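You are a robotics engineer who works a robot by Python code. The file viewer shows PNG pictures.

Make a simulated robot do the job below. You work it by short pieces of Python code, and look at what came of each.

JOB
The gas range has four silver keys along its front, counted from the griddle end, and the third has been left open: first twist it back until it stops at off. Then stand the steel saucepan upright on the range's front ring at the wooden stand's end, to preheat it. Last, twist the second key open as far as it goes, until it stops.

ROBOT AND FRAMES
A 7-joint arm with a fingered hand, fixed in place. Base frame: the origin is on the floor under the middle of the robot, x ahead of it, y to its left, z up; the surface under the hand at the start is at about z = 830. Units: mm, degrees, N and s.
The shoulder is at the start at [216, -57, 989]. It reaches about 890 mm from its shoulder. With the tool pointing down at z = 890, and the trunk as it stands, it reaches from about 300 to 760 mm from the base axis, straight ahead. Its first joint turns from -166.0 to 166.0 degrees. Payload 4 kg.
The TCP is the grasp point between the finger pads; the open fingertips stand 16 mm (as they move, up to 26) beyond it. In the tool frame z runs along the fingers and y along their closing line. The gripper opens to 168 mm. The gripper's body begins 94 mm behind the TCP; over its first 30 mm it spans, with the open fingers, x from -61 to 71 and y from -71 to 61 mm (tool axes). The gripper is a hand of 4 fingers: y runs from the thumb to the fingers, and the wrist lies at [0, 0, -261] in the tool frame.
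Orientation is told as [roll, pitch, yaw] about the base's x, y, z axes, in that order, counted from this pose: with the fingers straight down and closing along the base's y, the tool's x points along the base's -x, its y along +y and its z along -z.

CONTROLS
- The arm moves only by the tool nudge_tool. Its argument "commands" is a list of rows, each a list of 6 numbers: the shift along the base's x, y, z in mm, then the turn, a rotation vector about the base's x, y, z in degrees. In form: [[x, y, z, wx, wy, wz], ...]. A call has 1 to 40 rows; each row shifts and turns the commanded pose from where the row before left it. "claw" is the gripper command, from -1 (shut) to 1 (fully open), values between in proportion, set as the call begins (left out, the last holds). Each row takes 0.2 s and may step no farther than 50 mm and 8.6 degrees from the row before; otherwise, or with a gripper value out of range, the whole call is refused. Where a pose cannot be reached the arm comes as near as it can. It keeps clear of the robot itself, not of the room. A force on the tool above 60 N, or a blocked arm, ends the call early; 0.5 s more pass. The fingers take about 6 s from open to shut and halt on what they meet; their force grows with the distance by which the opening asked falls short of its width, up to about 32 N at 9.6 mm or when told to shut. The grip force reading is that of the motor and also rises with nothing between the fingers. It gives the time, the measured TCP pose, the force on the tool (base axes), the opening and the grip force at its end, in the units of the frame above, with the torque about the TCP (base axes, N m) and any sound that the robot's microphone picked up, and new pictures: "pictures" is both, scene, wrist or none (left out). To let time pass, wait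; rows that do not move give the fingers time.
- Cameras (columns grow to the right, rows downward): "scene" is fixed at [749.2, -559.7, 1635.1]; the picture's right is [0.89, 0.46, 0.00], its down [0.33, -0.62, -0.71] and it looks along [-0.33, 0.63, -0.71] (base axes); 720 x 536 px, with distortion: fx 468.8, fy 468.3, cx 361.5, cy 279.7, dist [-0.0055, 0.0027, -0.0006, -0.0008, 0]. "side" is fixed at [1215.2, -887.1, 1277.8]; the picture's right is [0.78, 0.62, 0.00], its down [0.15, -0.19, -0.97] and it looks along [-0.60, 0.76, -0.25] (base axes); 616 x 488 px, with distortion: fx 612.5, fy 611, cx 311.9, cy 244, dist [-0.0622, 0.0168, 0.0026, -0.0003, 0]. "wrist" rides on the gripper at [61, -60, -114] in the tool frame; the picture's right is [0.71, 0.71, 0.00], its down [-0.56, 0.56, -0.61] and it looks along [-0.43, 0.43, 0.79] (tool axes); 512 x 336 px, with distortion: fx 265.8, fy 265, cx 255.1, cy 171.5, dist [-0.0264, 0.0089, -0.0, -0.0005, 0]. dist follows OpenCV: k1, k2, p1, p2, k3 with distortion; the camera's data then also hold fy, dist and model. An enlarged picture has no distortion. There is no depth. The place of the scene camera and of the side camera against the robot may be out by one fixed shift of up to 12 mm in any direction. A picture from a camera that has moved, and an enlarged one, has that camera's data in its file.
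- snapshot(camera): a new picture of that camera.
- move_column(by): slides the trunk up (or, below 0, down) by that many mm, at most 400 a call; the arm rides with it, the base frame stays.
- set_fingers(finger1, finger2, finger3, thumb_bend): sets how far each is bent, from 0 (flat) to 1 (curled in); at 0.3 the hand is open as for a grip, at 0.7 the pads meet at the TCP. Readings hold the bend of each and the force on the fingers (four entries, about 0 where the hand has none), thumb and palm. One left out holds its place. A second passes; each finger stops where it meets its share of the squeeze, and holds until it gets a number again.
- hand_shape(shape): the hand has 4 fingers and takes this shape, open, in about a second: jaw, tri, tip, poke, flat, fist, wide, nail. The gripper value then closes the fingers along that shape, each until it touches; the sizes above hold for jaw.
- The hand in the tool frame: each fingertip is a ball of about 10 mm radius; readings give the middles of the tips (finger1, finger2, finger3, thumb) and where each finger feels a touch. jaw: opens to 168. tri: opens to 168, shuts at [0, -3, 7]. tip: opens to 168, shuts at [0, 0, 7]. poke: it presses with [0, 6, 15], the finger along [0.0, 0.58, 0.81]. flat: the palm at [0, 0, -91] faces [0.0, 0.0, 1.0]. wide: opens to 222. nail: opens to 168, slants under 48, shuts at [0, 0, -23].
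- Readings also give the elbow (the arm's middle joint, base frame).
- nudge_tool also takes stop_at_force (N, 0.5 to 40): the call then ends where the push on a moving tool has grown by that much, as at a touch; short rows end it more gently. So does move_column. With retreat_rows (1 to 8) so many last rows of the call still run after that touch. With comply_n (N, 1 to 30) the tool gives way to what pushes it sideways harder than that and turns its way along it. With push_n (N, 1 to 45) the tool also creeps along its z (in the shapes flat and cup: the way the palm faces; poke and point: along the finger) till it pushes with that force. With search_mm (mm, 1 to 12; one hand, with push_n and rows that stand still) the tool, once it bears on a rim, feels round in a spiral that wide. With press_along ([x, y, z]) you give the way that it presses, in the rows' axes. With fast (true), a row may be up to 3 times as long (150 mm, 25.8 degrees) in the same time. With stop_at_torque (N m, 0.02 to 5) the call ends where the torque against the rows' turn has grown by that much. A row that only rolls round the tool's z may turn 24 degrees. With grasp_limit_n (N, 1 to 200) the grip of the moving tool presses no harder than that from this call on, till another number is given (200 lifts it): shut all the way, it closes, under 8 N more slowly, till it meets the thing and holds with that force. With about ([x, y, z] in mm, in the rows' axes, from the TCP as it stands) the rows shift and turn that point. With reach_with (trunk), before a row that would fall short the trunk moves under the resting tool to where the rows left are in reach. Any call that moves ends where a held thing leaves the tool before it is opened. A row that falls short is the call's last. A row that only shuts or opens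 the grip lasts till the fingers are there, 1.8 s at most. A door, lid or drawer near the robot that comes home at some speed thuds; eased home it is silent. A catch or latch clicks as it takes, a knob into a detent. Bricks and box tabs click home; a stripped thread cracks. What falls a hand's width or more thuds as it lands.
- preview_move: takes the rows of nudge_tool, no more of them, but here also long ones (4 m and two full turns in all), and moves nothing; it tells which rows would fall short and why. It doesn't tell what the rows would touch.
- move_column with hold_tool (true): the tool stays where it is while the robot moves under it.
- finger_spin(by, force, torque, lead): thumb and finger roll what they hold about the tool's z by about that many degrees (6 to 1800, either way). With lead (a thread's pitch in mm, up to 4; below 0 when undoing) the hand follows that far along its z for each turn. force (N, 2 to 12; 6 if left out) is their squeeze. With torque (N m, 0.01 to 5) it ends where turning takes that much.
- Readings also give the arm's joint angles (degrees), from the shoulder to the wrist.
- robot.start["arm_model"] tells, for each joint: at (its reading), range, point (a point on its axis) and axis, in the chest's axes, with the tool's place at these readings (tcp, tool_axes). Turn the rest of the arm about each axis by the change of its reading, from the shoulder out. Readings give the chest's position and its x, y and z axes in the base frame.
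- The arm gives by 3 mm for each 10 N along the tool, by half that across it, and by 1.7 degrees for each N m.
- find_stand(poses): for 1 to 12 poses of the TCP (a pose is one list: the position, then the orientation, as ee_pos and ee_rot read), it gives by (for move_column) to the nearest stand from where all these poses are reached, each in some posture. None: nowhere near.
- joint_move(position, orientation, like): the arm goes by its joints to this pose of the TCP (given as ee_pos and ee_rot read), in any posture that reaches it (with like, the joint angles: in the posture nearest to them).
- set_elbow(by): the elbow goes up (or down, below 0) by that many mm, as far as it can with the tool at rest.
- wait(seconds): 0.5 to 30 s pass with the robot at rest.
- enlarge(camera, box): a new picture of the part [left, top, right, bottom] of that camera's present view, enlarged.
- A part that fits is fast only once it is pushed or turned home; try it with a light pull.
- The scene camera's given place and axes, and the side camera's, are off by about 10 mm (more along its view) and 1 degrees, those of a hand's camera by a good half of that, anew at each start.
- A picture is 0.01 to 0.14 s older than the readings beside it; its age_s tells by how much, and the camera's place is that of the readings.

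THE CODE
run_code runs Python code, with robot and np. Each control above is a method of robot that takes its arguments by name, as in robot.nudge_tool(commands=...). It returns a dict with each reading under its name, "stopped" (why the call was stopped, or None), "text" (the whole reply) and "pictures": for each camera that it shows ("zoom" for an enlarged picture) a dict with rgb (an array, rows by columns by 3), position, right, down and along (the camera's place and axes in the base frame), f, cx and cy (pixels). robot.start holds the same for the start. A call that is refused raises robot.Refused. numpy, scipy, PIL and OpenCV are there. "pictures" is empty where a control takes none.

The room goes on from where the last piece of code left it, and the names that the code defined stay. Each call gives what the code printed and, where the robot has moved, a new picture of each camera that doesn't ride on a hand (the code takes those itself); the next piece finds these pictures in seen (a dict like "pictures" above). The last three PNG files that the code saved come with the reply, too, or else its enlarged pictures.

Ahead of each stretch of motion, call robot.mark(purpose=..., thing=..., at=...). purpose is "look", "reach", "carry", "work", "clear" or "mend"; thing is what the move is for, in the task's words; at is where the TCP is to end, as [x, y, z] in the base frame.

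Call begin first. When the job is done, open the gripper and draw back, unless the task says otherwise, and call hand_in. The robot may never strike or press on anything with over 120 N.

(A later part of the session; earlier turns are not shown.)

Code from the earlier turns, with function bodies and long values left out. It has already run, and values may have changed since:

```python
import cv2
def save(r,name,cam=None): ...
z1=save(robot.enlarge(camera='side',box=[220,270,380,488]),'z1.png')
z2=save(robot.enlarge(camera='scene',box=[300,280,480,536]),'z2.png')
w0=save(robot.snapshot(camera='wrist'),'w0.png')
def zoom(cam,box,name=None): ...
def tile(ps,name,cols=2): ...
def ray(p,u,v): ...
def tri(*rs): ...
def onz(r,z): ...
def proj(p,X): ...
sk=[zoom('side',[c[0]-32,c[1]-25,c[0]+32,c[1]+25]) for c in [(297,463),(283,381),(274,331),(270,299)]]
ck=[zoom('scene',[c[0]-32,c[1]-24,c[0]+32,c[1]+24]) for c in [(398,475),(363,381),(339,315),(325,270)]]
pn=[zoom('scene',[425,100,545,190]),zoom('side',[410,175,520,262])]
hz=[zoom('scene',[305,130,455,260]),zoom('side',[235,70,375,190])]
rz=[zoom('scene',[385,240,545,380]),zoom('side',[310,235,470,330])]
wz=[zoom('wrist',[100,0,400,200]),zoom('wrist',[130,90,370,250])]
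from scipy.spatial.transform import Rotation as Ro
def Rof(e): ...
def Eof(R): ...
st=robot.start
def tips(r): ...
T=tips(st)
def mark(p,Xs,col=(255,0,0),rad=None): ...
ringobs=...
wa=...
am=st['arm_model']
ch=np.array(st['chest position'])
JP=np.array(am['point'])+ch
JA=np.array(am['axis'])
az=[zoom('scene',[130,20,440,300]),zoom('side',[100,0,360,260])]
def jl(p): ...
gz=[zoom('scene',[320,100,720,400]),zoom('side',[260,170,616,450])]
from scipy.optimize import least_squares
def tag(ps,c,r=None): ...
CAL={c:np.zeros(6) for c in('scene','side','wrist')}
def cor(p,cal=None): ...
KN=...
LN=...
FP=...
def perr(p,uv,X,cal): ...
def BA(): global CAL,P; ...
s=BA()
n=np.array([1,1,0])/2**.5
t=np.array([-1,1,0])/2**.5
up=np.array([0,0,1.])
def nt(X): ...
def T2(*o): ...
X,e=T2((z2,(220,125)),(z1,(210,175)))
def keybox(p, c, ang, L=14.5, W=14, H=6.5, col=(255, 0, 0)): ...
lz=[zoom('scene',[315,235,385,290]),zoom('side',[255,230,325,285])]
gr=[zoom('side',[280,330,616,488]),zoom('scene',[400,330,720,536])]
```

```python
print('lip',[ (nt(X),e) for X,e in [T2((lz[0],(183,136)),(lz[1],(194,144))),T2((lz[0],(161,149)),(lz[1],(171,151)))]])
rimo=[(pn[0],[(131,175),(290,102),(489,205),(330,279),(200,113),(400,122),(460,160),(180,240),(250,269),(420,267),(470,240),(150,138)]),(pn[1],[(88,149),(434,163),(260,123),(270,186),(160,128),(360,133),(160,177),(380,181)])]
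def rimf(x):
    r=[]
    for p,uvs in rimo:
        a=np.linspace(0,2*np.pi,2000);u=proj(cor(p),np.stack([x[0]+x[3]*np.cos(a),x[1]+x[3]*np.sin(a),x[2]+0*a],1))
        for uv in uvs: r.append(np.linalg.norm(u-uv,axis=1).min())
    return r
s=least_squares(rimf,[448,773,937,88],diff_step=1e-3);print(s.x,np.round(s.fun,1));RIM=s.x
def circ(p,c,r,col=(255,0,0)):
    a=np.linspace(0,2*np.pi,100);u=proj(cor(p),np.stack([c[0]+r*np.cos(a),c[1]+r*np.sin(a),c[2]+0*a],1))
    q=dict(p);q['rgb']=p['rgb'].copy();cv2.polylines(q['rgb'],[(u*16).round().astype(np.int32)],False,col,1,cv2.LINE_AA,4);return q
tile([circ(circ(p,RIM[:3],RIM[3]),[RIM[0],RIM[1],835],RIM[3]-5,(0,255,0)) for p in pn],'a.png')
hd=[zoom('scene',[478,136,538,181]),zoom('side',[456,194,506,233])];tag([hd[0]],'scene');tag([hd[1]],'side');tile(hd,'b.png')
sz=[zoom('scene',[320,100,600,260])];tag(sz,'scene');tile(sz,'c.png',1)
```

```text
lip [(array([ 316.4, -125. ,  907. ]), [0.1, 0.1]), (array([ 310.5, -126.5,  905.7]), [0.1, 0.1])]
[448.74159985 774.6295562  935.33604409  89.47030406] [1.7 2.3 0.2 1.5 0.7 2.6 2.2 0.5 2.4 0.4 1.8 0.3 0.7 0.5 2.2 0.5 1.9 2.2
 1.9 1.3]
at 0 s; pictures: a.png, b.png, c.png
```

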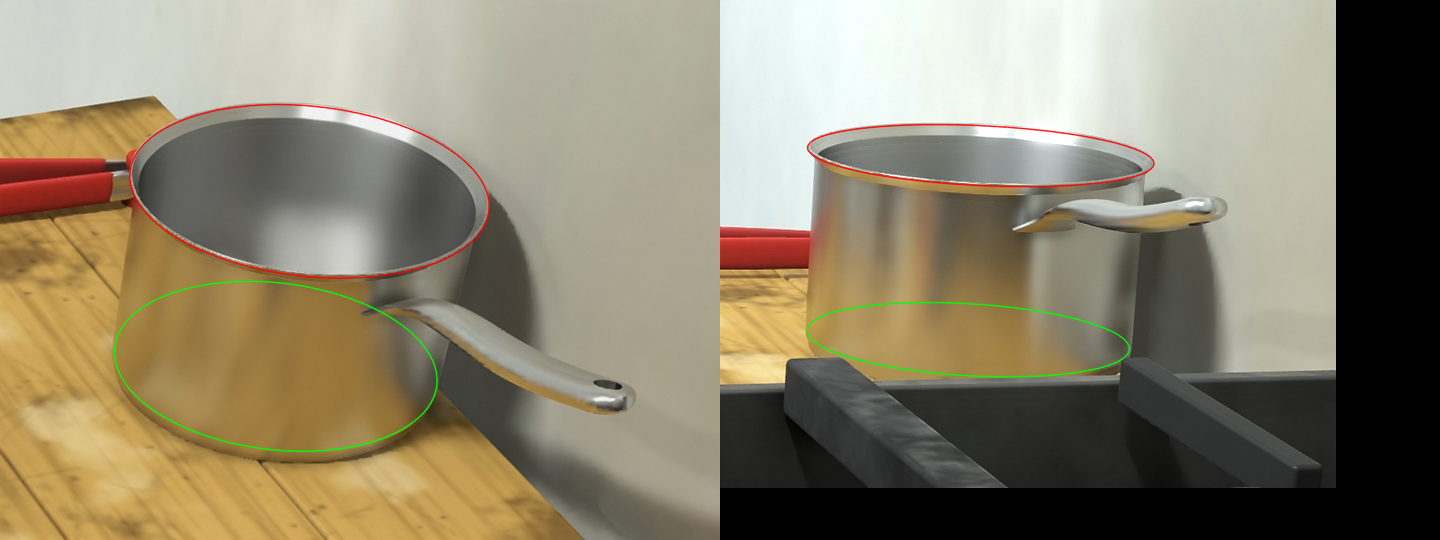

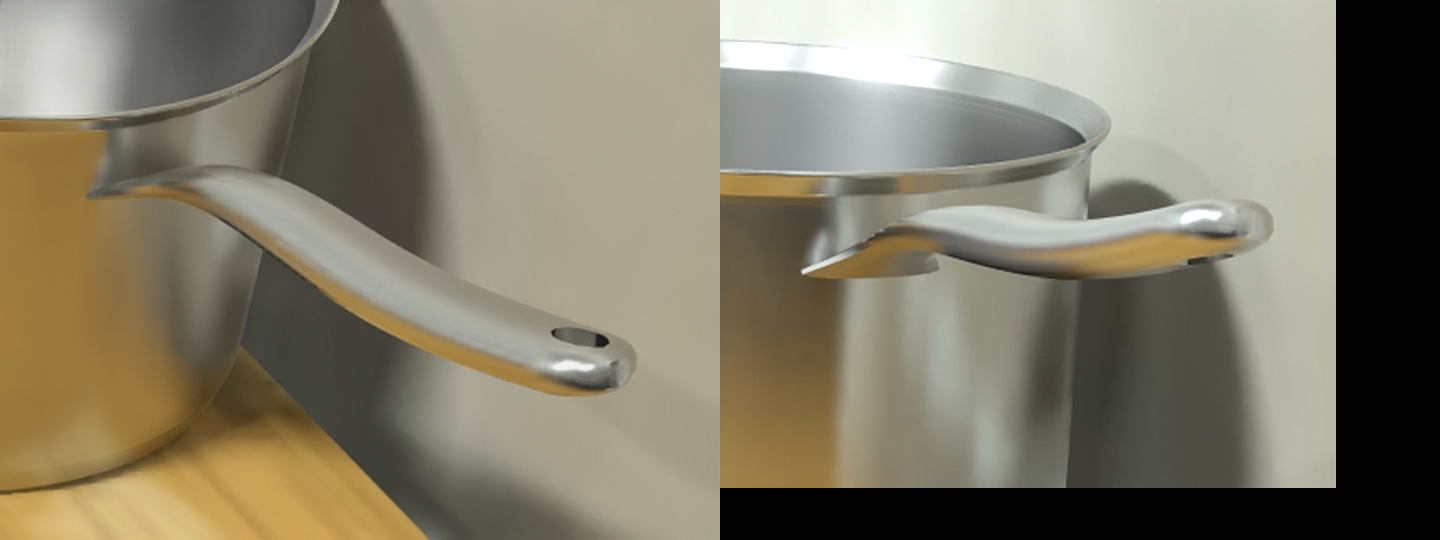

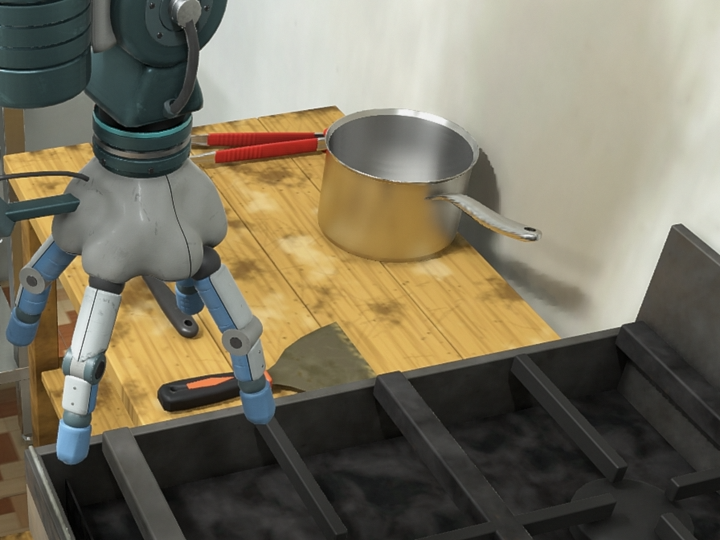

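```python
AT=np.array(am['at']);RG=np.array(am['range']);PT=np.array(am['point']);AX=np.array(am['axis']);AX=AX/np.linalg.norm(AX,axis=1)[:,None]
def fk(q,cz=1068.4):
    R=np.eye(3);o=np.array([0.1,1.5,cz]);pts=[]
    for i in range(7):
        p=o+R@PT[i];pts.append(p)
        Ri=Ro.from_rotvec(R@AX[i]*np.radians(q[i]-AT[i])).as_matrix()
        o=p+Ri@(o-p);R=Ri@R
    return o+R@np.array(am['tcp']),R@np.array(am['tool_axes']).T,np.array(pts)
def ik(p,R,q0,cz=1068.4,w=0.02):
    def f(q):
        a,B,_=fk(q,cz);return np.concatenate([a-p,5*Ro.from_matrix(B@R.T).as_rotvec(degrees=True),w*(q-q0)])
    s=least_squares(f,np.clip(q0,RG[:,0]+1,RG[:,1]-1),bounds=(RG[:,0],RG[:,1]));return s.x,np.linalg.norm(s.fun[:6])
def frame(z,y):
    z=np.array(z,float);z/=np.linalg.norm(z);y=np.array(y,float);y=y-z*(y@z);y/=np.linalg.norm(y);return np.stack([np.cross(y,z),y,z],1)
def rot(a,d): return Ro.from_rotvec(np.array(a,float)/np.linalg.norm(a)*d,degrees=True).as_matrix()
np.set_printoptions(precision=1,suppress=True,linewidth=170)
import warnings;warnings.simplefilter('ignore')
for k in('k3','k2'):
  for nm,y in(('up',up),('-t',-t),('dn',-up),('t',t)):
    R=frame(n,y);p=P[k]-7*n
    q,e=ik(p,R,AT);print(k,nm,'cam',nt(R@[61,-60,-114]),q,round(e,1),fk(q)[2][[1,3,4]].round().tolist())
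    print('   ',robot.find_stand(poses=[list(p)+list(Eof(R))])['text'])
# handle centre line
hdir=np.array([*(P['hole'][:2]-RIM[:2]),0]);hdir/=np.linalg.norm(hdir);hn=np.cross(up,hdir);C0=np.array([RIM[0],RIM[1],0])
print(hdir*100,hn*100)
def onpl(r,p0,nn): o,d=r;return o+d*((p0-o)@nn)/(d@nn)
for uv in[(580,337),(500,311),(420,277),(340,229),(280,192),(230,171),(190,168),(150,177),(618,378)]:
    X=onpl(ray(cor(hd[0]),*uv),C0,hn);print(uv,round((X-C0)@hdir),round(X[2]))
print('stand back edge',[nt(onz(ray(cor(sz[0]),*uv),825)) for uv in[(336,106),(460,236),(560,336)]])
print('tongs',[onz(ray(cor(sz[0]),*uv),838) for uv in[(325,140),(215,150)]],'scraper',[onz(ray(cor(sz[0]),*uv),832) for uv in[(335,322),(160,398),(190,328)]])
```

```text
k3 up cam [-114.   61.  -60.] [  50.3   16.8   86.8  114.9  -81.4   20.4 -113.3] 0.0 [[166.0, -126.0, 989.0], [269.0, -369.0, 1047.0], [251.0, -328.0, 837.0]]
    by: 0.0
k3 -t cam [-114.   60.   61.] [ 48.3  20.3  86.7 115.  -80.8  21.8 -23.5] 0.0 [[171.0, -122.0, 989.0], [267.0, -368.0, 1048.0], [251.0, -326.0, 838.0]]
    by: 0.0
k3 dn cam [-114.  -61.   60.] [ 104.1 -110.6   81.3  108.    78.  -115.  -105.2] 84.3 [[20.0, -159.0, 989.0], [283.0, -129.0, 1073.0], [284.0, -129.0, 858.0]]
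    by: 0.0
k3 t cam [-114.  -60.  -61.] [ 138.  -101.9  104.9   33.3  -84.    -6.6 -137.8] 0.1 [[-63.0, -110.0, 989.0], [134.0, -253.0, 966.0], [270.0, -352.0, 833.0]]
    by: 0.0
k2 up cam [-114.   61.  -60.] [ 83.9 -40.3 110.6  15.1 -84.   -1.  -35.7] 27.2 [[78.0, -164.0, 989.0], [246.0, -324.0, 942.0], [385.0, -457.0, 848.0]]
    by: None
k2 -t cam [-114.   60.   61.] [ 83.9 -40.3 110.6  15.2 -84.   -1.   54.3] 27.2 [[78.0, -164.0, 989.0], [246.0, -324.0, 943.0], [385.0, -457.0, 848.0]]
    by: None
k2 dn cam [-114.  -61.   60.] [  90.5  -48.9  102.9    2.   -83.4   10.9 -172. ] 148.9 [[59.0, -164.0, 989.0], [244.0, -329.0, 975.0], [403.0, -471.0, 956.0]]
    by: None
k2 t cam [-114.  -60.  -61.] [  83.9  -40.3  110.6   15.1  -84.    -1.  -125.6] 27.2 [[78.0, -164.0, 989.0], [246.0, -324.0, 942.0], [385.0, -457.0, 848.0]]
    by: None
[ 76.3 -64.7   0. ] [64.7 76.3 -0. ]
(580, 337) 240 958
(500, 311) 213 950
(420, 277) 185 943
(340, 229) 155 939
(280, 192) 132 936
(230, 171) 113 931
(190, 168) 98 924
(150, 177) 84 914
(618, 378) 254 956
stand back edge [array([944.4, 542.8, 825. ]), array([942.8, 184.1, 825. ]), array([946.7, -31.8, 825. ])]
tongs [array([311.9, 925.3, 838. ]), array([191.3, 831.1, 838. ])] scraper [array([463.5, 546.1, 832. ]), array([347.9, 335.5, 832. ]), array([324.7, 460.9, 832. ])]
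at 0 s; pictures: scene, side
```

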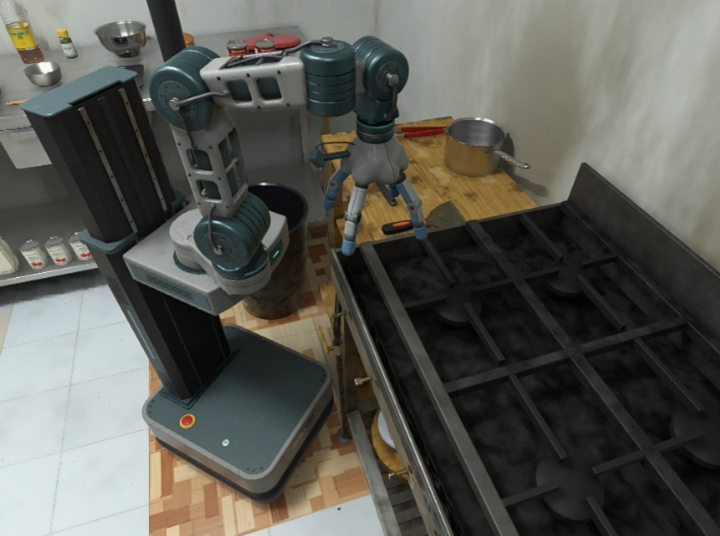

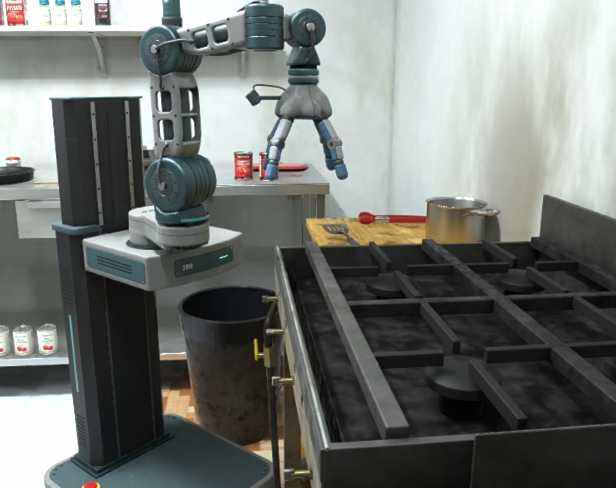

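```python
def minlean(p,cz,q0,marg=2):
    def f(q):
        a,B,_=fk(np.r_[q,0],cz);return np.concatenate([(a-p),20*(B[:,2]-n)])
    s=least_squares(f,q0[:6],bounds=(RG[:6,0]+marg,RG[:6,1]-marg));a,B,pts=fk(np.r_[s.x,0],cz)
    return s.x,np.linalg.norm(a-p),np.degrees(np.arccos(B[:,2]@n)),np.degrees(np.arcsin([B[:,2]@t,B[2,2]]))
for back in(7,35):
  for cz in(1106,1068,1000,950,900,850,800,750):
    print(back,cz,*minlean(P['k2']-back*n,cz,np.array([80,-30,90,25,-80,0,0.])))
for d in(3,5,7,9,12):
    R=rot(up,-d)@frame(n,-t);print(d,robot.find_stand(poses=[list(P['k2']-7*n)+list(Eof(R))])['text'])
```

```text
7 1106 [ 79.4 -33.7 113.7  16.9 -82.   -0.1] 0.10148486708677251 8.533892103106062 [-6.8 -5.1]
7 1068 [ 85.8 -42.  110.4  14.8 -82.   -1. ] 0.07947288446146081 7.045119803972774 [-5.9 -3.8]
7 1000 [ 94.2 -52.3 103.9  12.3 -82.   -1.5] 0.056788798205359266 5.183166364546663 [-4.7 -2.1]
7 950 [ 98.4 -57.3  98.5  11.7 -82.   -1.5] 0.04727348628579447 4.308876836251519 [-4.1 -1.4]
7 900 [101.1 -60.5  92.6  12.  -82.   -1.2] 0.04154387516796084 3.7584985086653906 [-3.7 -0.9]
7 850 [102.5 -62.1  86.4  13.3 -82.   -0.8] 0.038779131316710055 3.4781073852424584 [-3.4 -0.5]
7 800 [102.4 -62.   79.9  14.9 -82.   -0.5] 0.038708115555920394 3.4423636635275177 [-3.4 -0.2]
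7 750 [100.9 -60.3  73.4  16.5 -82.   -0.1] 0.04151702269241081 3.6587669868977133 [-3.7  0.1]
35 1106 [ 84.8 -37.2 112.1  19.2 -82.    1.1] 0.1132535791758794 9.9881397833242 [-7.9 -6.1]
35 1068 [ 91.4 -45.5 108.7  17.2 -82.    0.1] 0.09474025726526467 8.694342972650743 [-7.3 -4.7]
35 1000 [ 99.8 -55.8 102.3  14.6 -82.   -0.7] 0.07659614268474019 7.105857926909348 [-6.4 -3. ]
35 950 [104.1 -60.8  97.1  13.7 -82.   -0.8] 0.06951082788998451 6.377301323992207 [-6.  -2.1]
35 900 [106.8 -64.   91.6  13.6 -82.   -0.7] 0.06554250251289957 5.928441056419687 [-5.8 -1.4]
35 850 [108.2 -65.5  85.7  14.3 -82.   -0.5] 0.06389733726328335 5.707569148069391 [-5.6 -0.9]
35 800 [108.1 -65.4  79.7  15.3 -82.   -0.3] 0.0643203989306111 5.690965049790448 [-5.7 -0.3]
35 750 [106.6 -63.7  73.6  16.3 -82.   -0.2] 0.06699673396764873 5.885865886028465 [-5.9  0.2]
3 by: -200.0
5 by: -100.0
7 by: 0.0
9 by: 0.0
12 by: 0.0
at 0 s; pictures: scene, side
```

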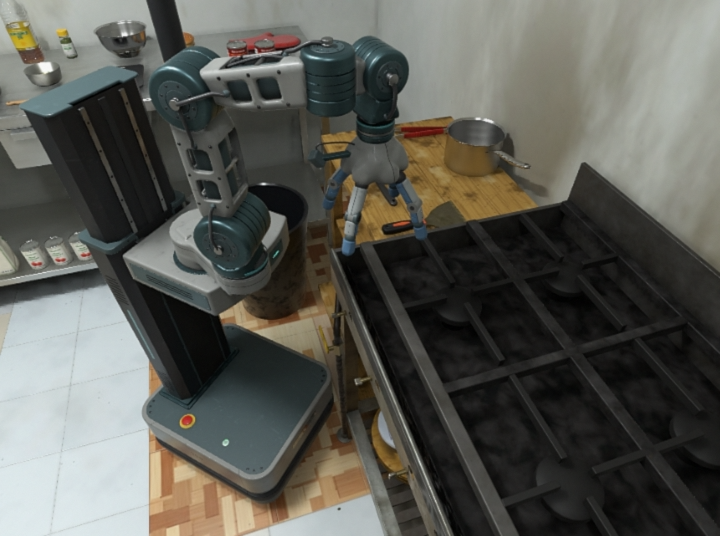

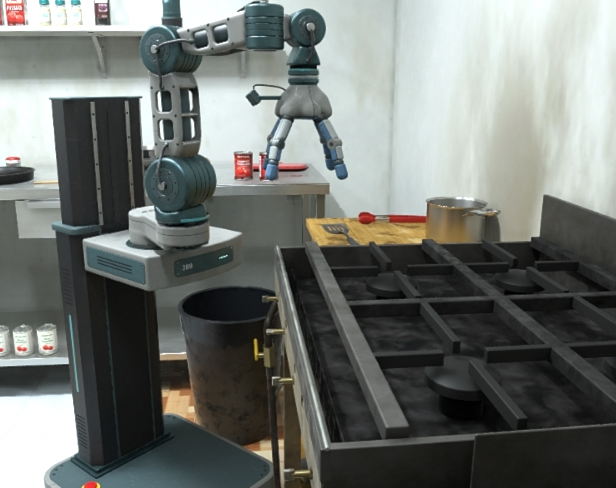

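```python
from scipy.interpolate import CubicSpline
from scipy.spatial.transform import Slerp
def rows_from(poses):
    return [[*map(float,b[0]-a[0]),*map(float,Ro.from_matrix(B@a[1].T).as_rotvec(degrees=True))] for a,b in zip(poses[:-1],poses[1:]) for B in [b[1]]]
def ease(N,k=0.7):
    s=np.linspace(0,1,N+1);return (1-k)*s+k*(3*s**2-2*s**3)
def bez(ps,s):
    ps=[np.array(p,float) for p in ps]
    while len(ps)>1: ps=[(1-s)*a+s*b for a,b in zip(ps[:-1],ps[1:])]
    return ps[0]
def path(ps,Ra,Rb,N,rs=(0,1),k=0.7):
    w=Ro.from_matrix(Rb@Ra.T).as_rotvec()
    return [(bez(ps,s),Ro.from_rotvec(w*np.clip((s-rs[0])/(rs[1]-rs[0]),0,1)).as_matrix()@Ra) for s in ease(N,k)]
def W(a,b,c): return a*n+b*t+c*up
def mx(rows): r=np.array(rows);return np.linalg.norm(r[:,:3],axis=1).max().round(1),np.linalg.norm(r[:,3:],axis=1).max().round(1)
p0=np.array(st['ee_pos']);Rs=Rof(st['ee_rot']);Rk3=frame(n,up)
pre3=P['k3']-45*n
ps=path([p0,W(270,-400,1040),W(190,-433,850),pre3],Rs,Rk3,22,rs=(0,0.95))
q=AT.copy()
for p,R in ps:
    q,e=ik(p,R,q);tp=[nt(p+R@v) for v in([124,0,-14],[-124,0,-14],[0,60,16],[0,-60,16])]
    print(nt(p),q,round(e,1),'clear',round(min(max(310-a[0],a[2]-920) for a in tp)-10))
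rows=rows_from(ps);print(mx(rows))
pv=robot.preview_move(commands=rows+[[*(38*n),0,0,0]]+[[0,0,0,*(n*20)]]*6);print({k:v for k,v in pv.items() if k!='pictures'})
```

```text
[ 358.9 -282.3 1107.8] [ 20.2 -33.9 -10.  100.1 -42.3  89.9 -34. ] 0.0 clear 162
[ 354.1 -288.6 1104.1] [ 21.2 -32.7 -11.7 102.5 -40.1  87.6 -37.7] 0.0 clear 156
[ 347.3 -297.3 1098.3] [ 23.9 -32.  -13.  105.  -40.7  84.3 -39.6] 0.0 clear 148
[ 338.7 -307.9 1090.2] [ 27.4 -31.2 -14.1 108.1 -41.8  80.  -41.8] 0.0 clear 137
[ 328.6 -319.8 1079.8] [ 31.6 -30.2 -15.1 111.8 -43.3  74.8 -44.5] 0.0 clear 123
[ 317.3 -332.6 1067. ] [ 36.3 -28.9 -15.6 116.  -44.9  68.8 -47.9] 0.0 clear 106
[ 305.3 -345.7 1051.7] [ 41.3 -27.4 -15.3 120.6 -46.7  62.2 -52. ] 0.0 clear 87
[ 292.8 -358.5 1034.2] [ 46.2 -25.7 -13.7 125.2 -48.5  55.2 -57. ] 0.0 clear 65
[ 280.3 -370.9 1014.8] [ 51.  -23.9 -10.7 129.7 -50.3  48.1 -62.9] 0.0 clear 54
[ 268.3 -382.4  994. ] [ 55.4 -21.9  -5.7 133.5 -52.2  41.2 -69.6] 0.0 clear 63
[ 257.1 -392.7  972.4] [ 59.3 -20.    1.3 136.5 -54.2  34.7 -76.9] 0.0 clear 70
[ 247.2 -401.8  950.6] [ 62.7 -18.2  10.1 138.  -56.4  29.  -84.4] 0.0 clear 50
[ 238.8 -409.7  929.3] [ 65.5 -16.5  20.3 138.1 -59.   24.5 -91.6] 0.0 clear 35
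[ 232.2 -416.1  909.1] [ 67.7 -14.9  31.2 136.7 -62.   21.2 -97.9] 0.0 clear 26
[ 227.6 -421.4  890.7] [  69.3  -13.3   41.9  134.1  -65.2   19.2 -102.8] 0.0 clear 35
[ 224.8 -425.4  874.5] [  70.4  -11.8   52.   130.6  -68.5   18.2 -106.4] 0.0 clear 41
[ 224.  -428.4  860.8] [  70.9  -10.3   61.1  126.6  -72.    17.9 -108.6] 0.0 clear 46
[ 224.8 -430.5  849.7] [  70.9   -8.9   69.2  122.5  -75.4   17.8 -109.7] 0.0 clear 49
[ 226.9 -431.9  841.1] [  70.5   -7.6   76.2  118.6  -78.6   17.9 -110. ] 0.0 clear 51
[ 229.8 -432.7  835. ] [  70.    -6.4   82.1  115.   -81.7   17.9 -109.8] 0.0 clear 52
[ 233.2 -433.2  830.8] [  69.3   -5.6   86.1  112.4  -83.9   17.7 -109.4] 0.0 clear 51
[ 236.3 -433.4  828.3] [  68.8   -5.5   86.7  111.8  -84.    17.3 -109.4] 0.0 clear 48
[ 238.8 -433.4  826.9] [  68.2   -5.    87.   111.7  -84.    17.2 -109.6] 0.0 clear 45
(np.float64(26.6), np.float64(6.3))
{'stopped': None, 'text': 'every row is in reach\nfingertips at the last pose, as now bent (base frame): [[540.0, -139.0, 908.0], [565.0, -163.0, 781.0], [475.0, -73.0, 747.0], [451.0, -49.0, 874.0]]', 'every row is in reach': '', 'fingertips at the last pose, as now bent (base frame)': [[540.0, -139.0, 908.0], [565.0, -163.0, 781.0], [475.0, -73.0, 747.0], [451.0, -49.0, 874.0]]}
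at 0 s; pictures: scene, side
```

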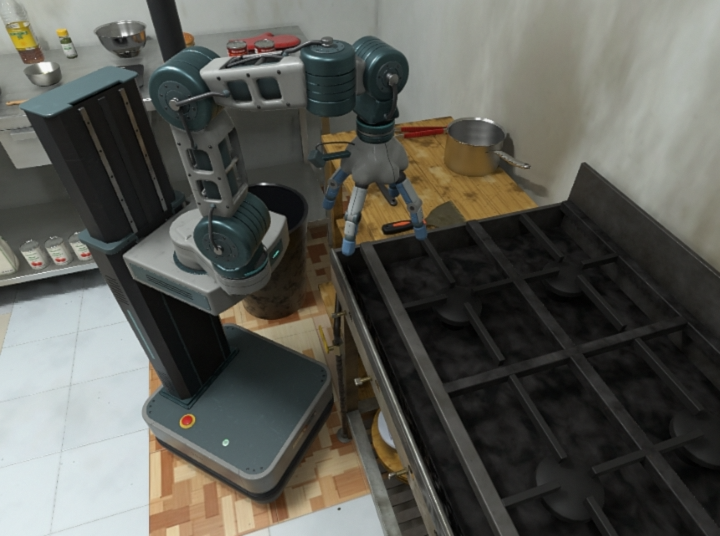

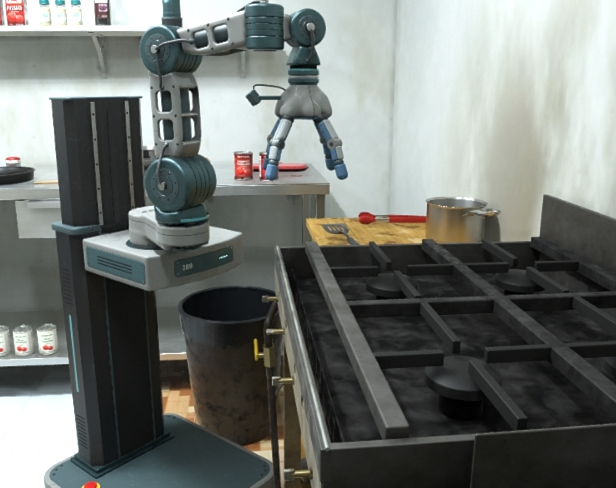

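```python
def show(r):
    print({k:r[k] for k in('stopped','clock','ee_pos','ee_rot','force','wrist_torque','opening','grip_force','bend','finger forces','fingertips','joint angles','chest position') if k in r})
    ex={k:v for k,v in r.items() if k not in st and k not in('pictures','text')}
    if ex: print('  extra',ex)
def claw(o): return o/84-1
robot.mark(purpose='reach',thing='third key',at=[float(x) for x in P['k3']-7*n])
r=robot.hand_shape(shape='tip');show(r)
ps=path([np.array(r['ee_pos']),W(260,-400,1050),W(180,-433,860),pre3],Rof(r['ee_rot']),Rk3,24,rs=(0,0.95))
r=robot.nudge_tool(commands=rows_from(ps),claw=claw(26),pictures='wrist');show(r)
w1=save(r,'w1.png');tag([w1],'wrist',r)
tile([mark(mark(cor(w1),[P['k3'],P['n3']]),tips(r),(0,255,0),10)],'w1.png',1)
```

```text
{'stopped': None, 'clock': 0.9, 'ee_pos': [453.4, 54.1, 1107.8], 'ee_rot': [0.1, 0.0, 0.0], 'force': [-0.1, -0.5, 0.3], 'wrist_torque': [0.0, -0.01, 0.0], 'opening': 167.9, 'grip_force': 0.0, 'bend': [0.09, 0.3, 0.09, 0.3], 'finger forces': [0.1, 0.0, 0.0, 0.0, 0.0, 0.0], 'fingertips': [[119.8, 0.0, -9.7], [0.0, 93.6, 7.0], [-120.1, -0.1, -9.0], [-0.1, -92.7, 6.5]], 'joint angles': [20.0, -33.8, -9.9, 99.9, -42.1, 90.0, -34.1], 'chest position': [0.1, 1.5, 1068.4]}
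{'stopped': None, 'clock': 6.0, 'ee_pos': [476.9, -138.6, 826.5], 'ee_rot': [90.1, 0.2, -44.9], 'force': [-0.7, -0.7, -0.4], 'wrist_torque': [0.0, 0.0, 0.03], 'opening': 26.7, 'grip_force': 0.0, 'bend': [0.04, 0.64, 0.04, 0.64], 'finger forces': [0.0, 0.0, 0.0, 0.0, 0.1, 0.0], 'fingertips': [[124.0, 0.6, -12.5], [0.0, 21.6, 6.0], [-124.1, -0.2, -12.9], [-0.6, -23.1, 7.5]], 'joint angles': [66.7, -2.6, 86.8, 112.3, -83.5, 18.0, -110.0], 'chest position': [0.2, 1.4, 1067.9]}
  extra {"joints allow a turn about the tool's z of": [280.0, -60.0]}
at 6 s; pictures: scene, side, w1.png
```

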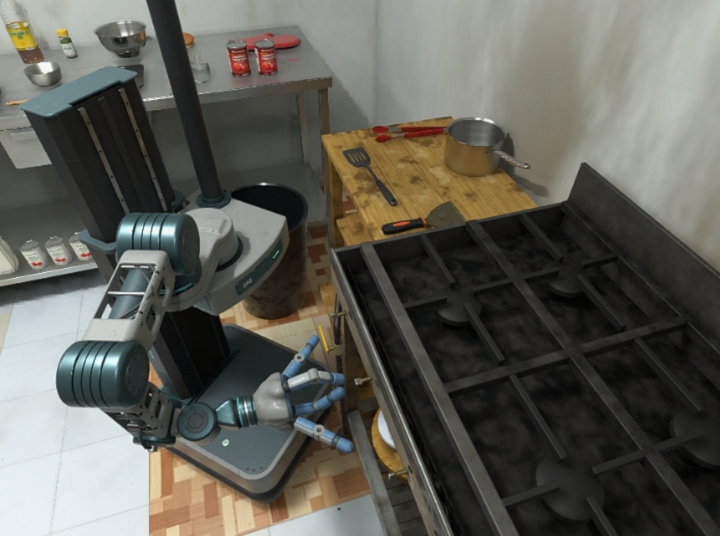

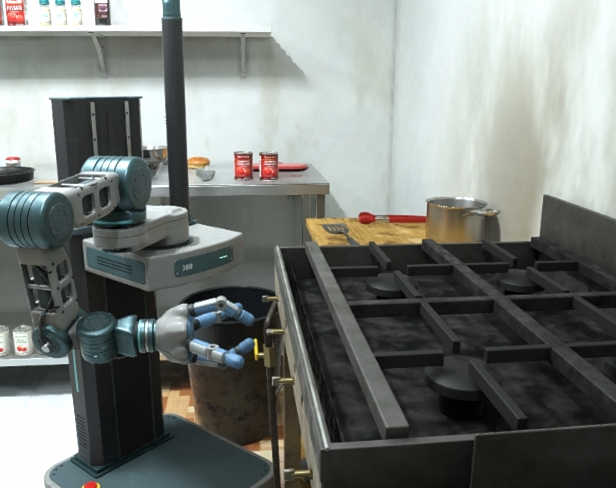

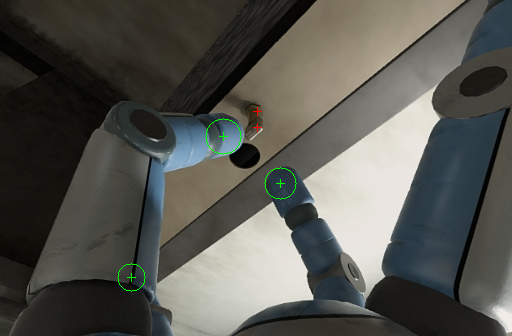

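```python
def Z(cam,box,r=None):
    p=zoom(cam,box);tag([p],cam,r);return p
a=[Z('scene',[305,345,395,412]),Z('side',[205,295,295,366]),Z('wrist',[190,90,330,200],r),Z('side',[145,280,275,385])]
tile([mark(mark(cor(p),[P['k3'],P['n3']]),tips(r),(0,255,0),10) for p in a],'a.png')
print([nt(x) for x in tips(r)],nt(r['ee_pos']));r1=r;a1=a
```

```text
[array([ 226.5, -311.2,  827.5]), array([ 245.2, -435.3,  848.1]), array([ 226.5, -559.3,  825.8]), array([ 246.8, -435.7,  803.4])] [ 239.2 -435.2  826.5]
at 6 s; pictures: a.png
```

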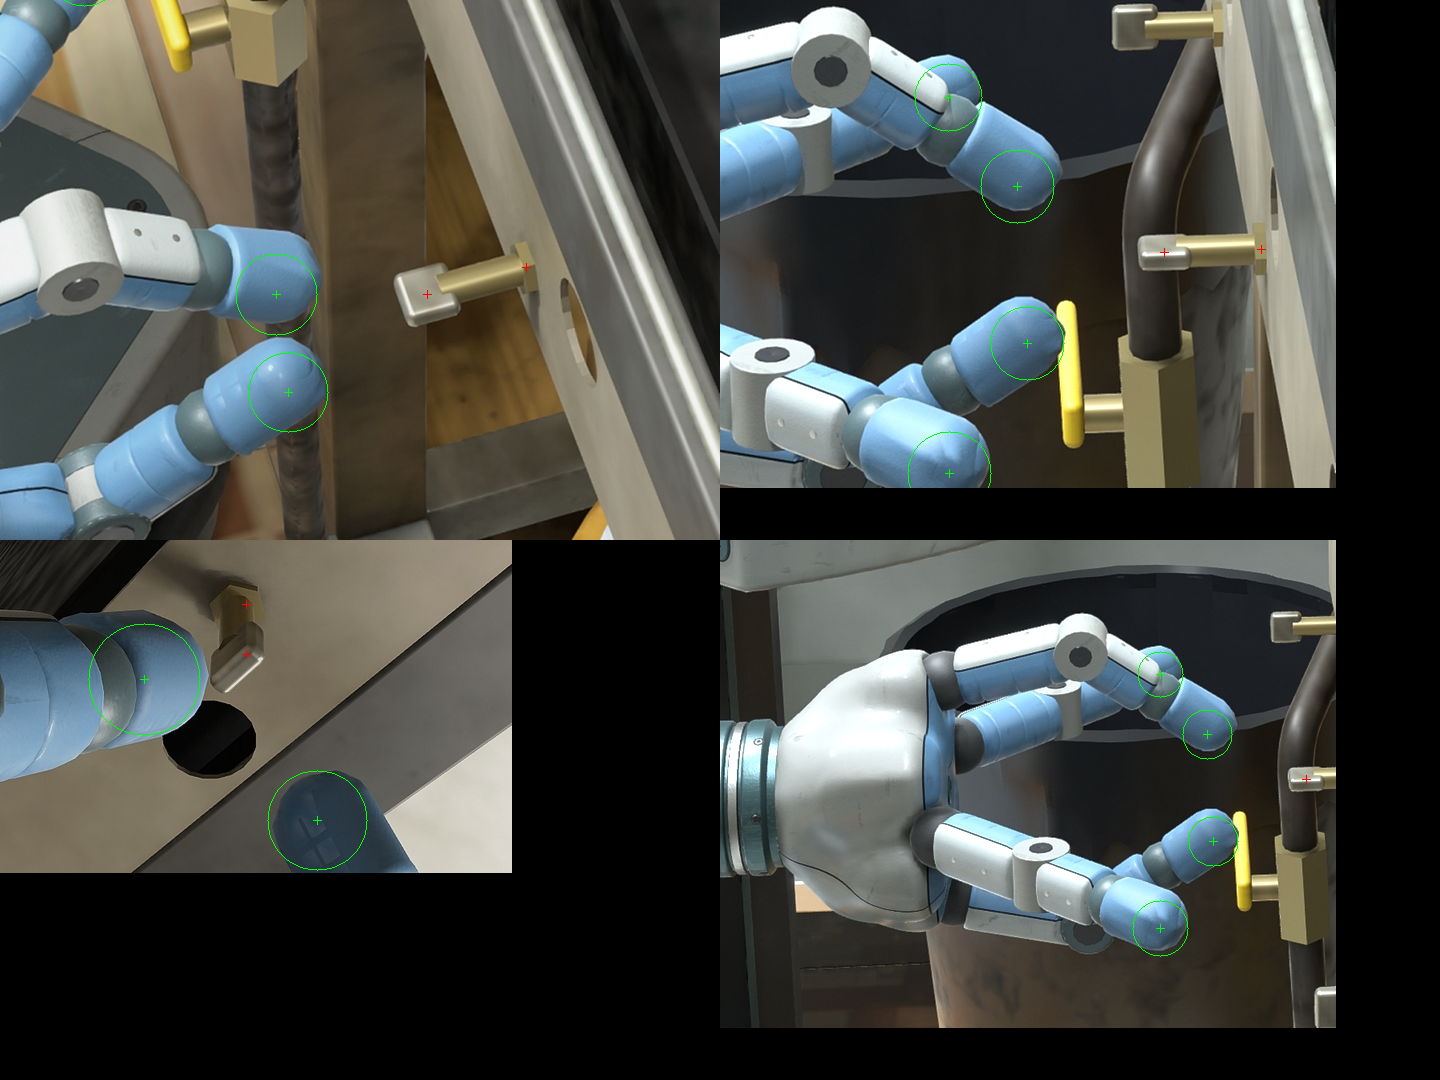

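```python
T1=tips(r1)
KN+=[(a1[0],(279,280),T1[1],.8),(a1[0],(285,379),T1[3],.8),(a1[1],(303,172),T1[1],.8),(a1[1],(307,335),T1[3],.8),(a1[1],(226,461),T1[2],1.2),(a1[2],(148,133),T1[3],.8),(a1[2],(321,283),T1[1],.8)]
FP['k3'].append((a1[2],(237,118)));FP['n3'].append((a1[2],(237,68)))
s=BA();print({k:nt(P[k]) for k in('k2','k3','n3')});print(s.fun[18:18+2*len(KN)])
```

```text
cost 17.734181602260232 145 {'scene': array([-1.4, -1.1,  5.1, -0.7,  0.2, -0.1]), 'side': array([ 5.1, 13.9,  9.7, -0.2,  0.2, -0.3]), 'wrist': array([-0.3,  0.4, -1. ,  0.4, -0.1,  0. ])}
k2 [ 646.9 -245.5  825.4] [0.0, 0.0]
k3 [ 508.6 -107.9  825.4] [0.2, 0.1, 0.1]
k4 [381.   18.9 825.3] [0.0, 0.0]
n2 [ 665.1 -227.2  825.3] [0.1, 0.1]
n3 [527.  -89.5 825.3] [0.2, 0.2, 0.4, 0.1]
n4 [399.2  37.2 825.3] [0.0, 0.1, 0.1]
hole [632.4 620.4 957.2] [0.3, 0.3]
splash [ 764.7  587.  1019. ] [0.2, 0.2]
wood [-63.6 706.3 823.5] [0.1, 0.1]
far [600.  149.9 918.1] [0.5, 0.1, 0.4]
front [601.1 104.9 919. ] [0.7, 0.5, 0.6]
back [643.4 150.1 919. ] [0.2, 0.3, 0.4]
near [644.9 106.8 918. ] [0.5, 0.4, 0.3]
{'k2': array([ 283.8, -631. ,  825.4]), 'k3': array([ 283.3, -435.9,  825.4]), 'n3': array([ 309.4, -436. ,  825.3])}
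[ 0.6 -0.   0.3 -0.7 -1.4 -0.2  0.3 -1.   0.2 -0.1 -1.3  0.2  1.  -0.4  0.2 -0.8  0.8  0.7  0.8  0.7 -0.4  0.9 -1.   0.5  0.8  0.  -1.1  1.6  0.5 -0.6  0.8 -0.2 -0.2
  1.2 -0.5 -0.7]
at 6 s; pictures: none, as the robot has not moved
```

```python
def cur(r): return np.array(r['ee_pos']),Rof(r['ee_rot'])
g3=W(275.8,-435.7,825.2)
p,R=cur(r)
r=robot.nudge_tool(commands=rows_from(path([p,g3],R,Rk3,5)),claw=claw(16));show(r);print(nt(r['ee_pos']))
def look(r,k,name='a.png'):
    o=[]
    for cam,ref in(('scene',seen['scene']),('side',seen['side'])):
        ref=dict(ref);ref['cam']=cam;u,v=proj(cor(ref),P[k])[0].round().astype(int).tolist()
        o.append(Z(cam,[u-36,v-27,u+36,v+27]))
    o.append(Z('wrist',[180,120,330,220],r))
    tile([mark(cor(p),[P[k]]) for p in o],name);return o
a=look(r,'k3')
```

```text
{'stopped': None, 'clock': 7.6, 'ee_pos': [501.7, -111.8, 826.5], 'ee_rot': [89.9, -0.3, -44.9], 'force': [0.0, 0.2, -0.3], 'wrist_torque': [0.01, 0.0, -0.03], 'opening': 15.1, 'grip_force': 0.1, 'bend': [0.05, 0.66, 0.05, 0.66], 'finger forces': [0.0, 0.1, 0.0, 0.1, 0.0, 0.0], 'fingertips': [[123.7, -0.1, -13.0], [0.5, 17.9, 6.7], [-124.1, 0.2, -12.3], [0.0, -17.2, 7.0]], 'joint angles': [54.9, 9.0, 87.0, 114.5, -82.7, 17.4, -113.0], 'chest position': [-0.7, -0.4, 1067.5]}
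  extra {"joints allow a turn about the tool's z of": [280.0, -60.0]}
[ 275.7 -433.8  826.5]
at 8 s; pictures: scene, side, a.png
```

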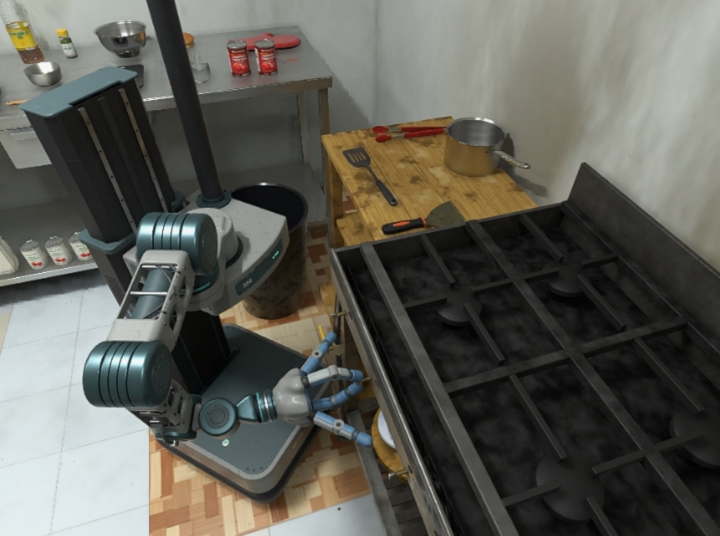

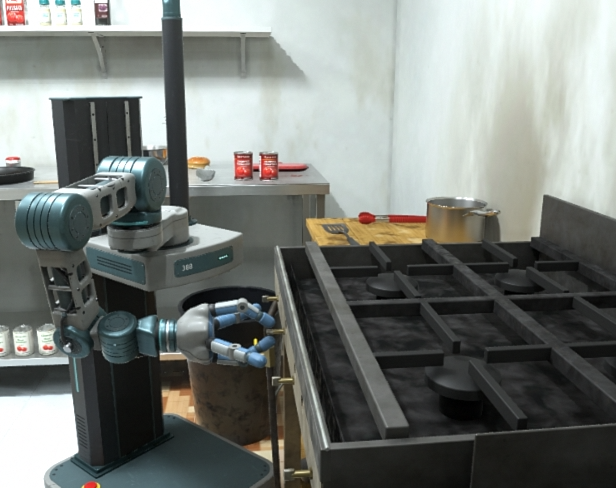

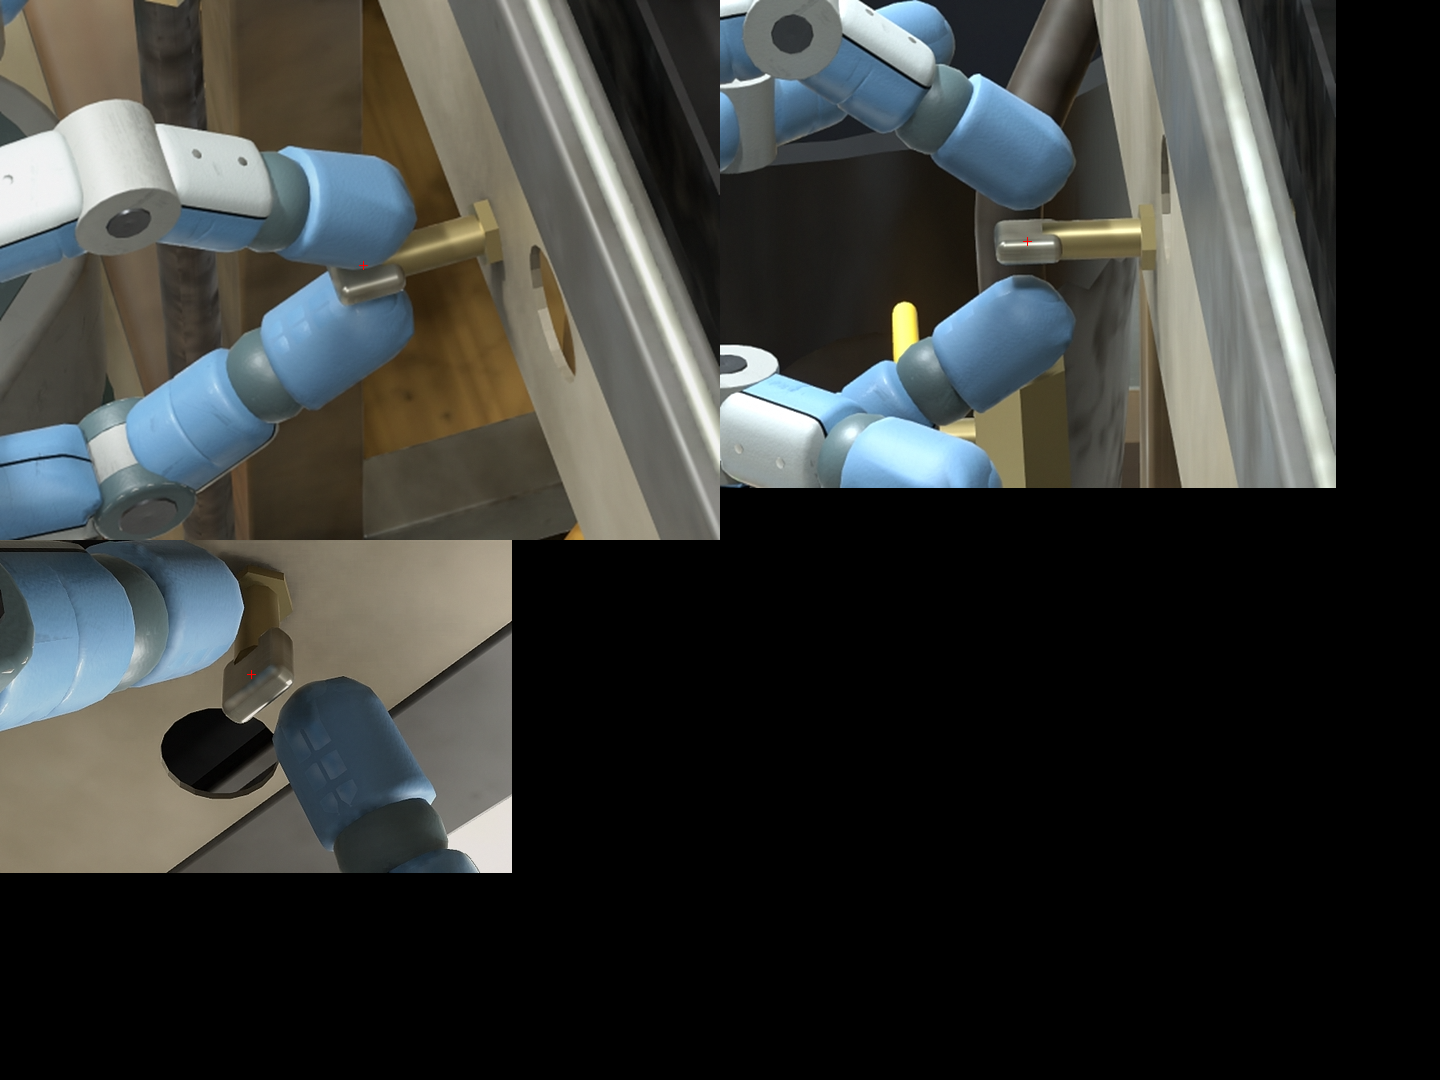

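```python
r=robot.nudge_tool(commands=[[*(-0.5*n-0.3*t),0,0,0]]+[[0]*6]*3,claw=-1,grasp_limit_n=22);show(r)
robot.mark(purpose='work',thing='third key',at=[float(x) for x in g3])
if r['grip_force']>8:
    r=robot.nudge_tool(commands=[[0,0,0,*(n*5)]]*17,stop_at_torque=0.25);show(r);print(np.array(r['wrist_torque'])@n)
a=look(r,'k3')
```

```text
{'stopped': None, 'clock': 9.5, 'ee_pos': [502.7, -113.1, 825.2], 'ee_rot': [89.9, -0.3, -44.9], 'force': [0.8, 1.1, 0.4], 'wrist_torque': [-0.01, -0.03, 0.03], 'opening': 3.8, 'grip_force': 22.1, 'bend': [0.23, 0.7, 0.23, 0.69], 'finger forces': [0.1, 19.5, 0.0, 0.0, 18.9, 0.0], 'fingertips': [[103.0, 0.1, 3.3], [0.4, 10.3, 5.8], [-103.2, 0.6, 2.9], [0.6, -8.7, 5.1]], 'joint angles': [54.8, 9.0, 87.0, 114.3, -82.8, 17.4, -112.7], 'chest position': [-0.8, -0.5, 1067.5]}
  extra {'mean force': [0.42, 0.58, 0.04], 'touch': [None, [-0.4, 3.5, 7.7], None, [-0.1, -3.0, 7.3]], "joints allow a turn about the tool's z of": [280.0, -60.0]}
{'stopped': None, 'clock': 13.3, 'ee_pos': [502.4, -113.0, 825.2], 'ee_rot': [89.1, 84.9, -45.4], 'force': [-0.4, -0.2, -0.1], 'wrist_torque': [-0.01, -0.05, -0.05], 'opening': 3.8, 'grip_force': 21.6, 'bend': [0.26, 0.7, 0.26, 0.69], 'finger forces': [0.0, 19.4, 0.0, 0.0, 19.6, 0.0], 'fingertips': [[99.3, -0.3, 4.6], [0.1, 8.8, 5.2], [-98.7, 0.7, 4.6], [0.6, -8.7, 5.1]], 'joint angles': [51.2, 15.1, 86.8, 114.3, -81.8, 20.2, -27.7], 'chest position': [-0.8, -0.6, 1067.5]}
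  extra {'touch': [None, [0.1, 4.5, 8.5], None, [-0.1, -2.5, 6.7]], "joints allow a turn about the tool's z of": [200.0, -140.0]}
-0.04242640687119285
at 13 s; pictures: scene, side, a.png
```

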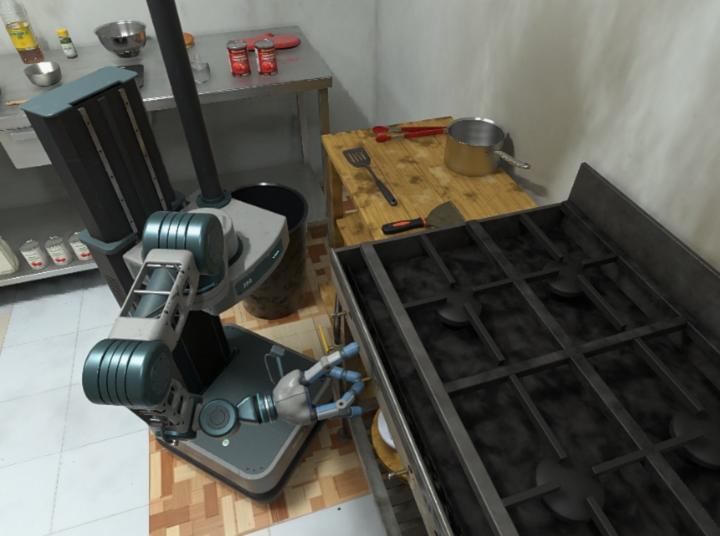

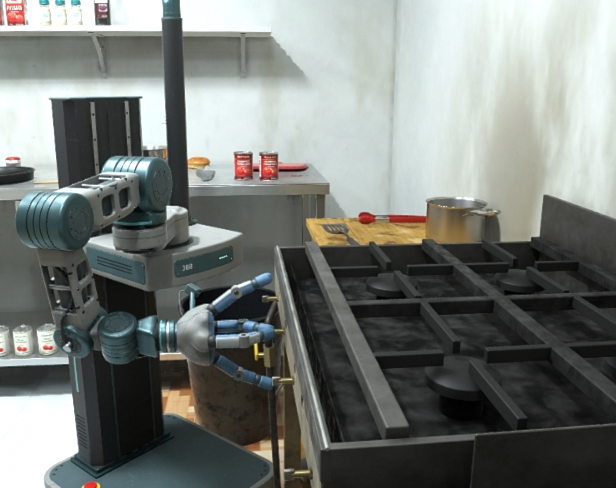

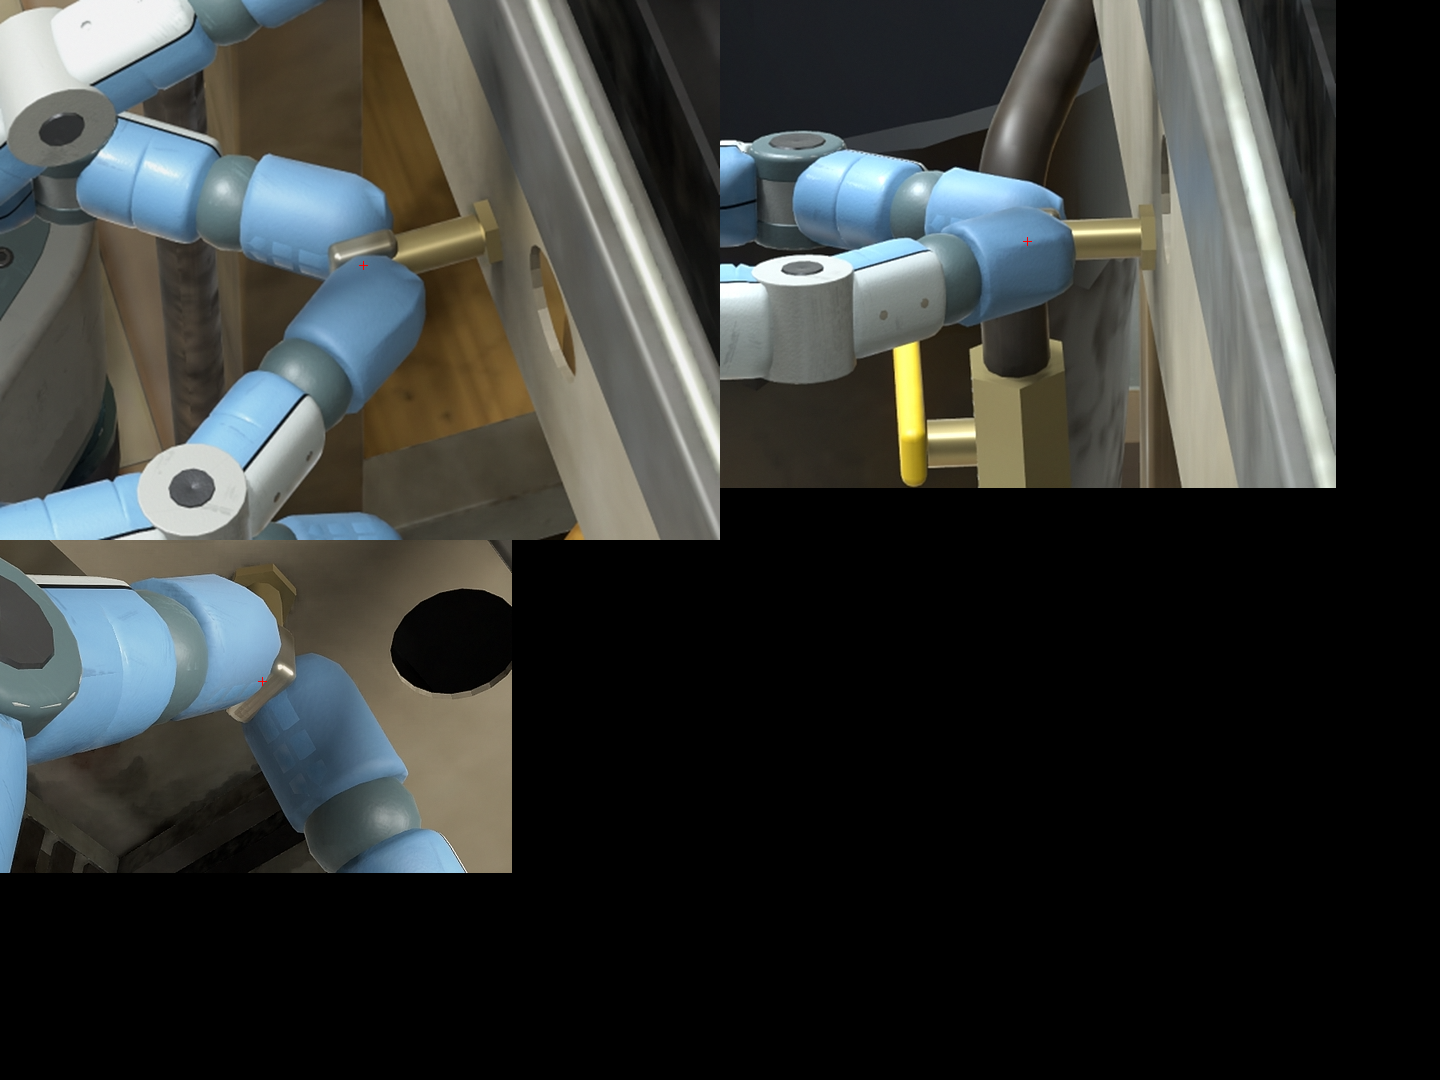

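```python
r=robot.nudge_tool(commands=[[0,0,0,*(n*2.5)]]*8,stop_at_torque=0.1);show(r);print(np.array(r['wrist_torque'])@n)
print('turned',Ro.from_matrix(Rof(r['ee_rot'])@Rk3.T).as_rotvec(degrees=True)@n)
a=look(r,'k3')
```

```text
{'stopped': None, 'clock': 15.2, 'ee_pos': [502.4, -112.9, 825.2], 'ee_rot': [-90.0, 75.5, 135.1], 'force': [0.5, 0.1, -0.4], 'wrist_torque': [-0.12, -0.07, -0.04], 'opening': 3.8, 'grip_force': 21.8, 'bend': [0.26, 0.7, 0.26, 0.69], 'finger forces': [0.0, 21.4, 0.0, 0.0, 22.0, 0.0], 'fingertips': [[99.3, -0.3, 4.6], [0.1, 10.1, 5.7], [-98.7, 0.7, 4.6], [0.6, -8.7, 5.1]], 'joint angles': [50.6, 16.3, 86.9, 114.5, -81.6, 20.5, -8.4], 'chest position': [-0.8, -0.5, 1067.5]}
  extra {'touch': [None, [-1.0, 3.5, 7.7], None, [1.5, -2.8, 7.0]], "joints allow a turn about the tool's z of": [180.0, -160.0]}
-0.13435028842544403
turned 104.49997013876435
at 15 s; pictures: scene, side, a.png
```

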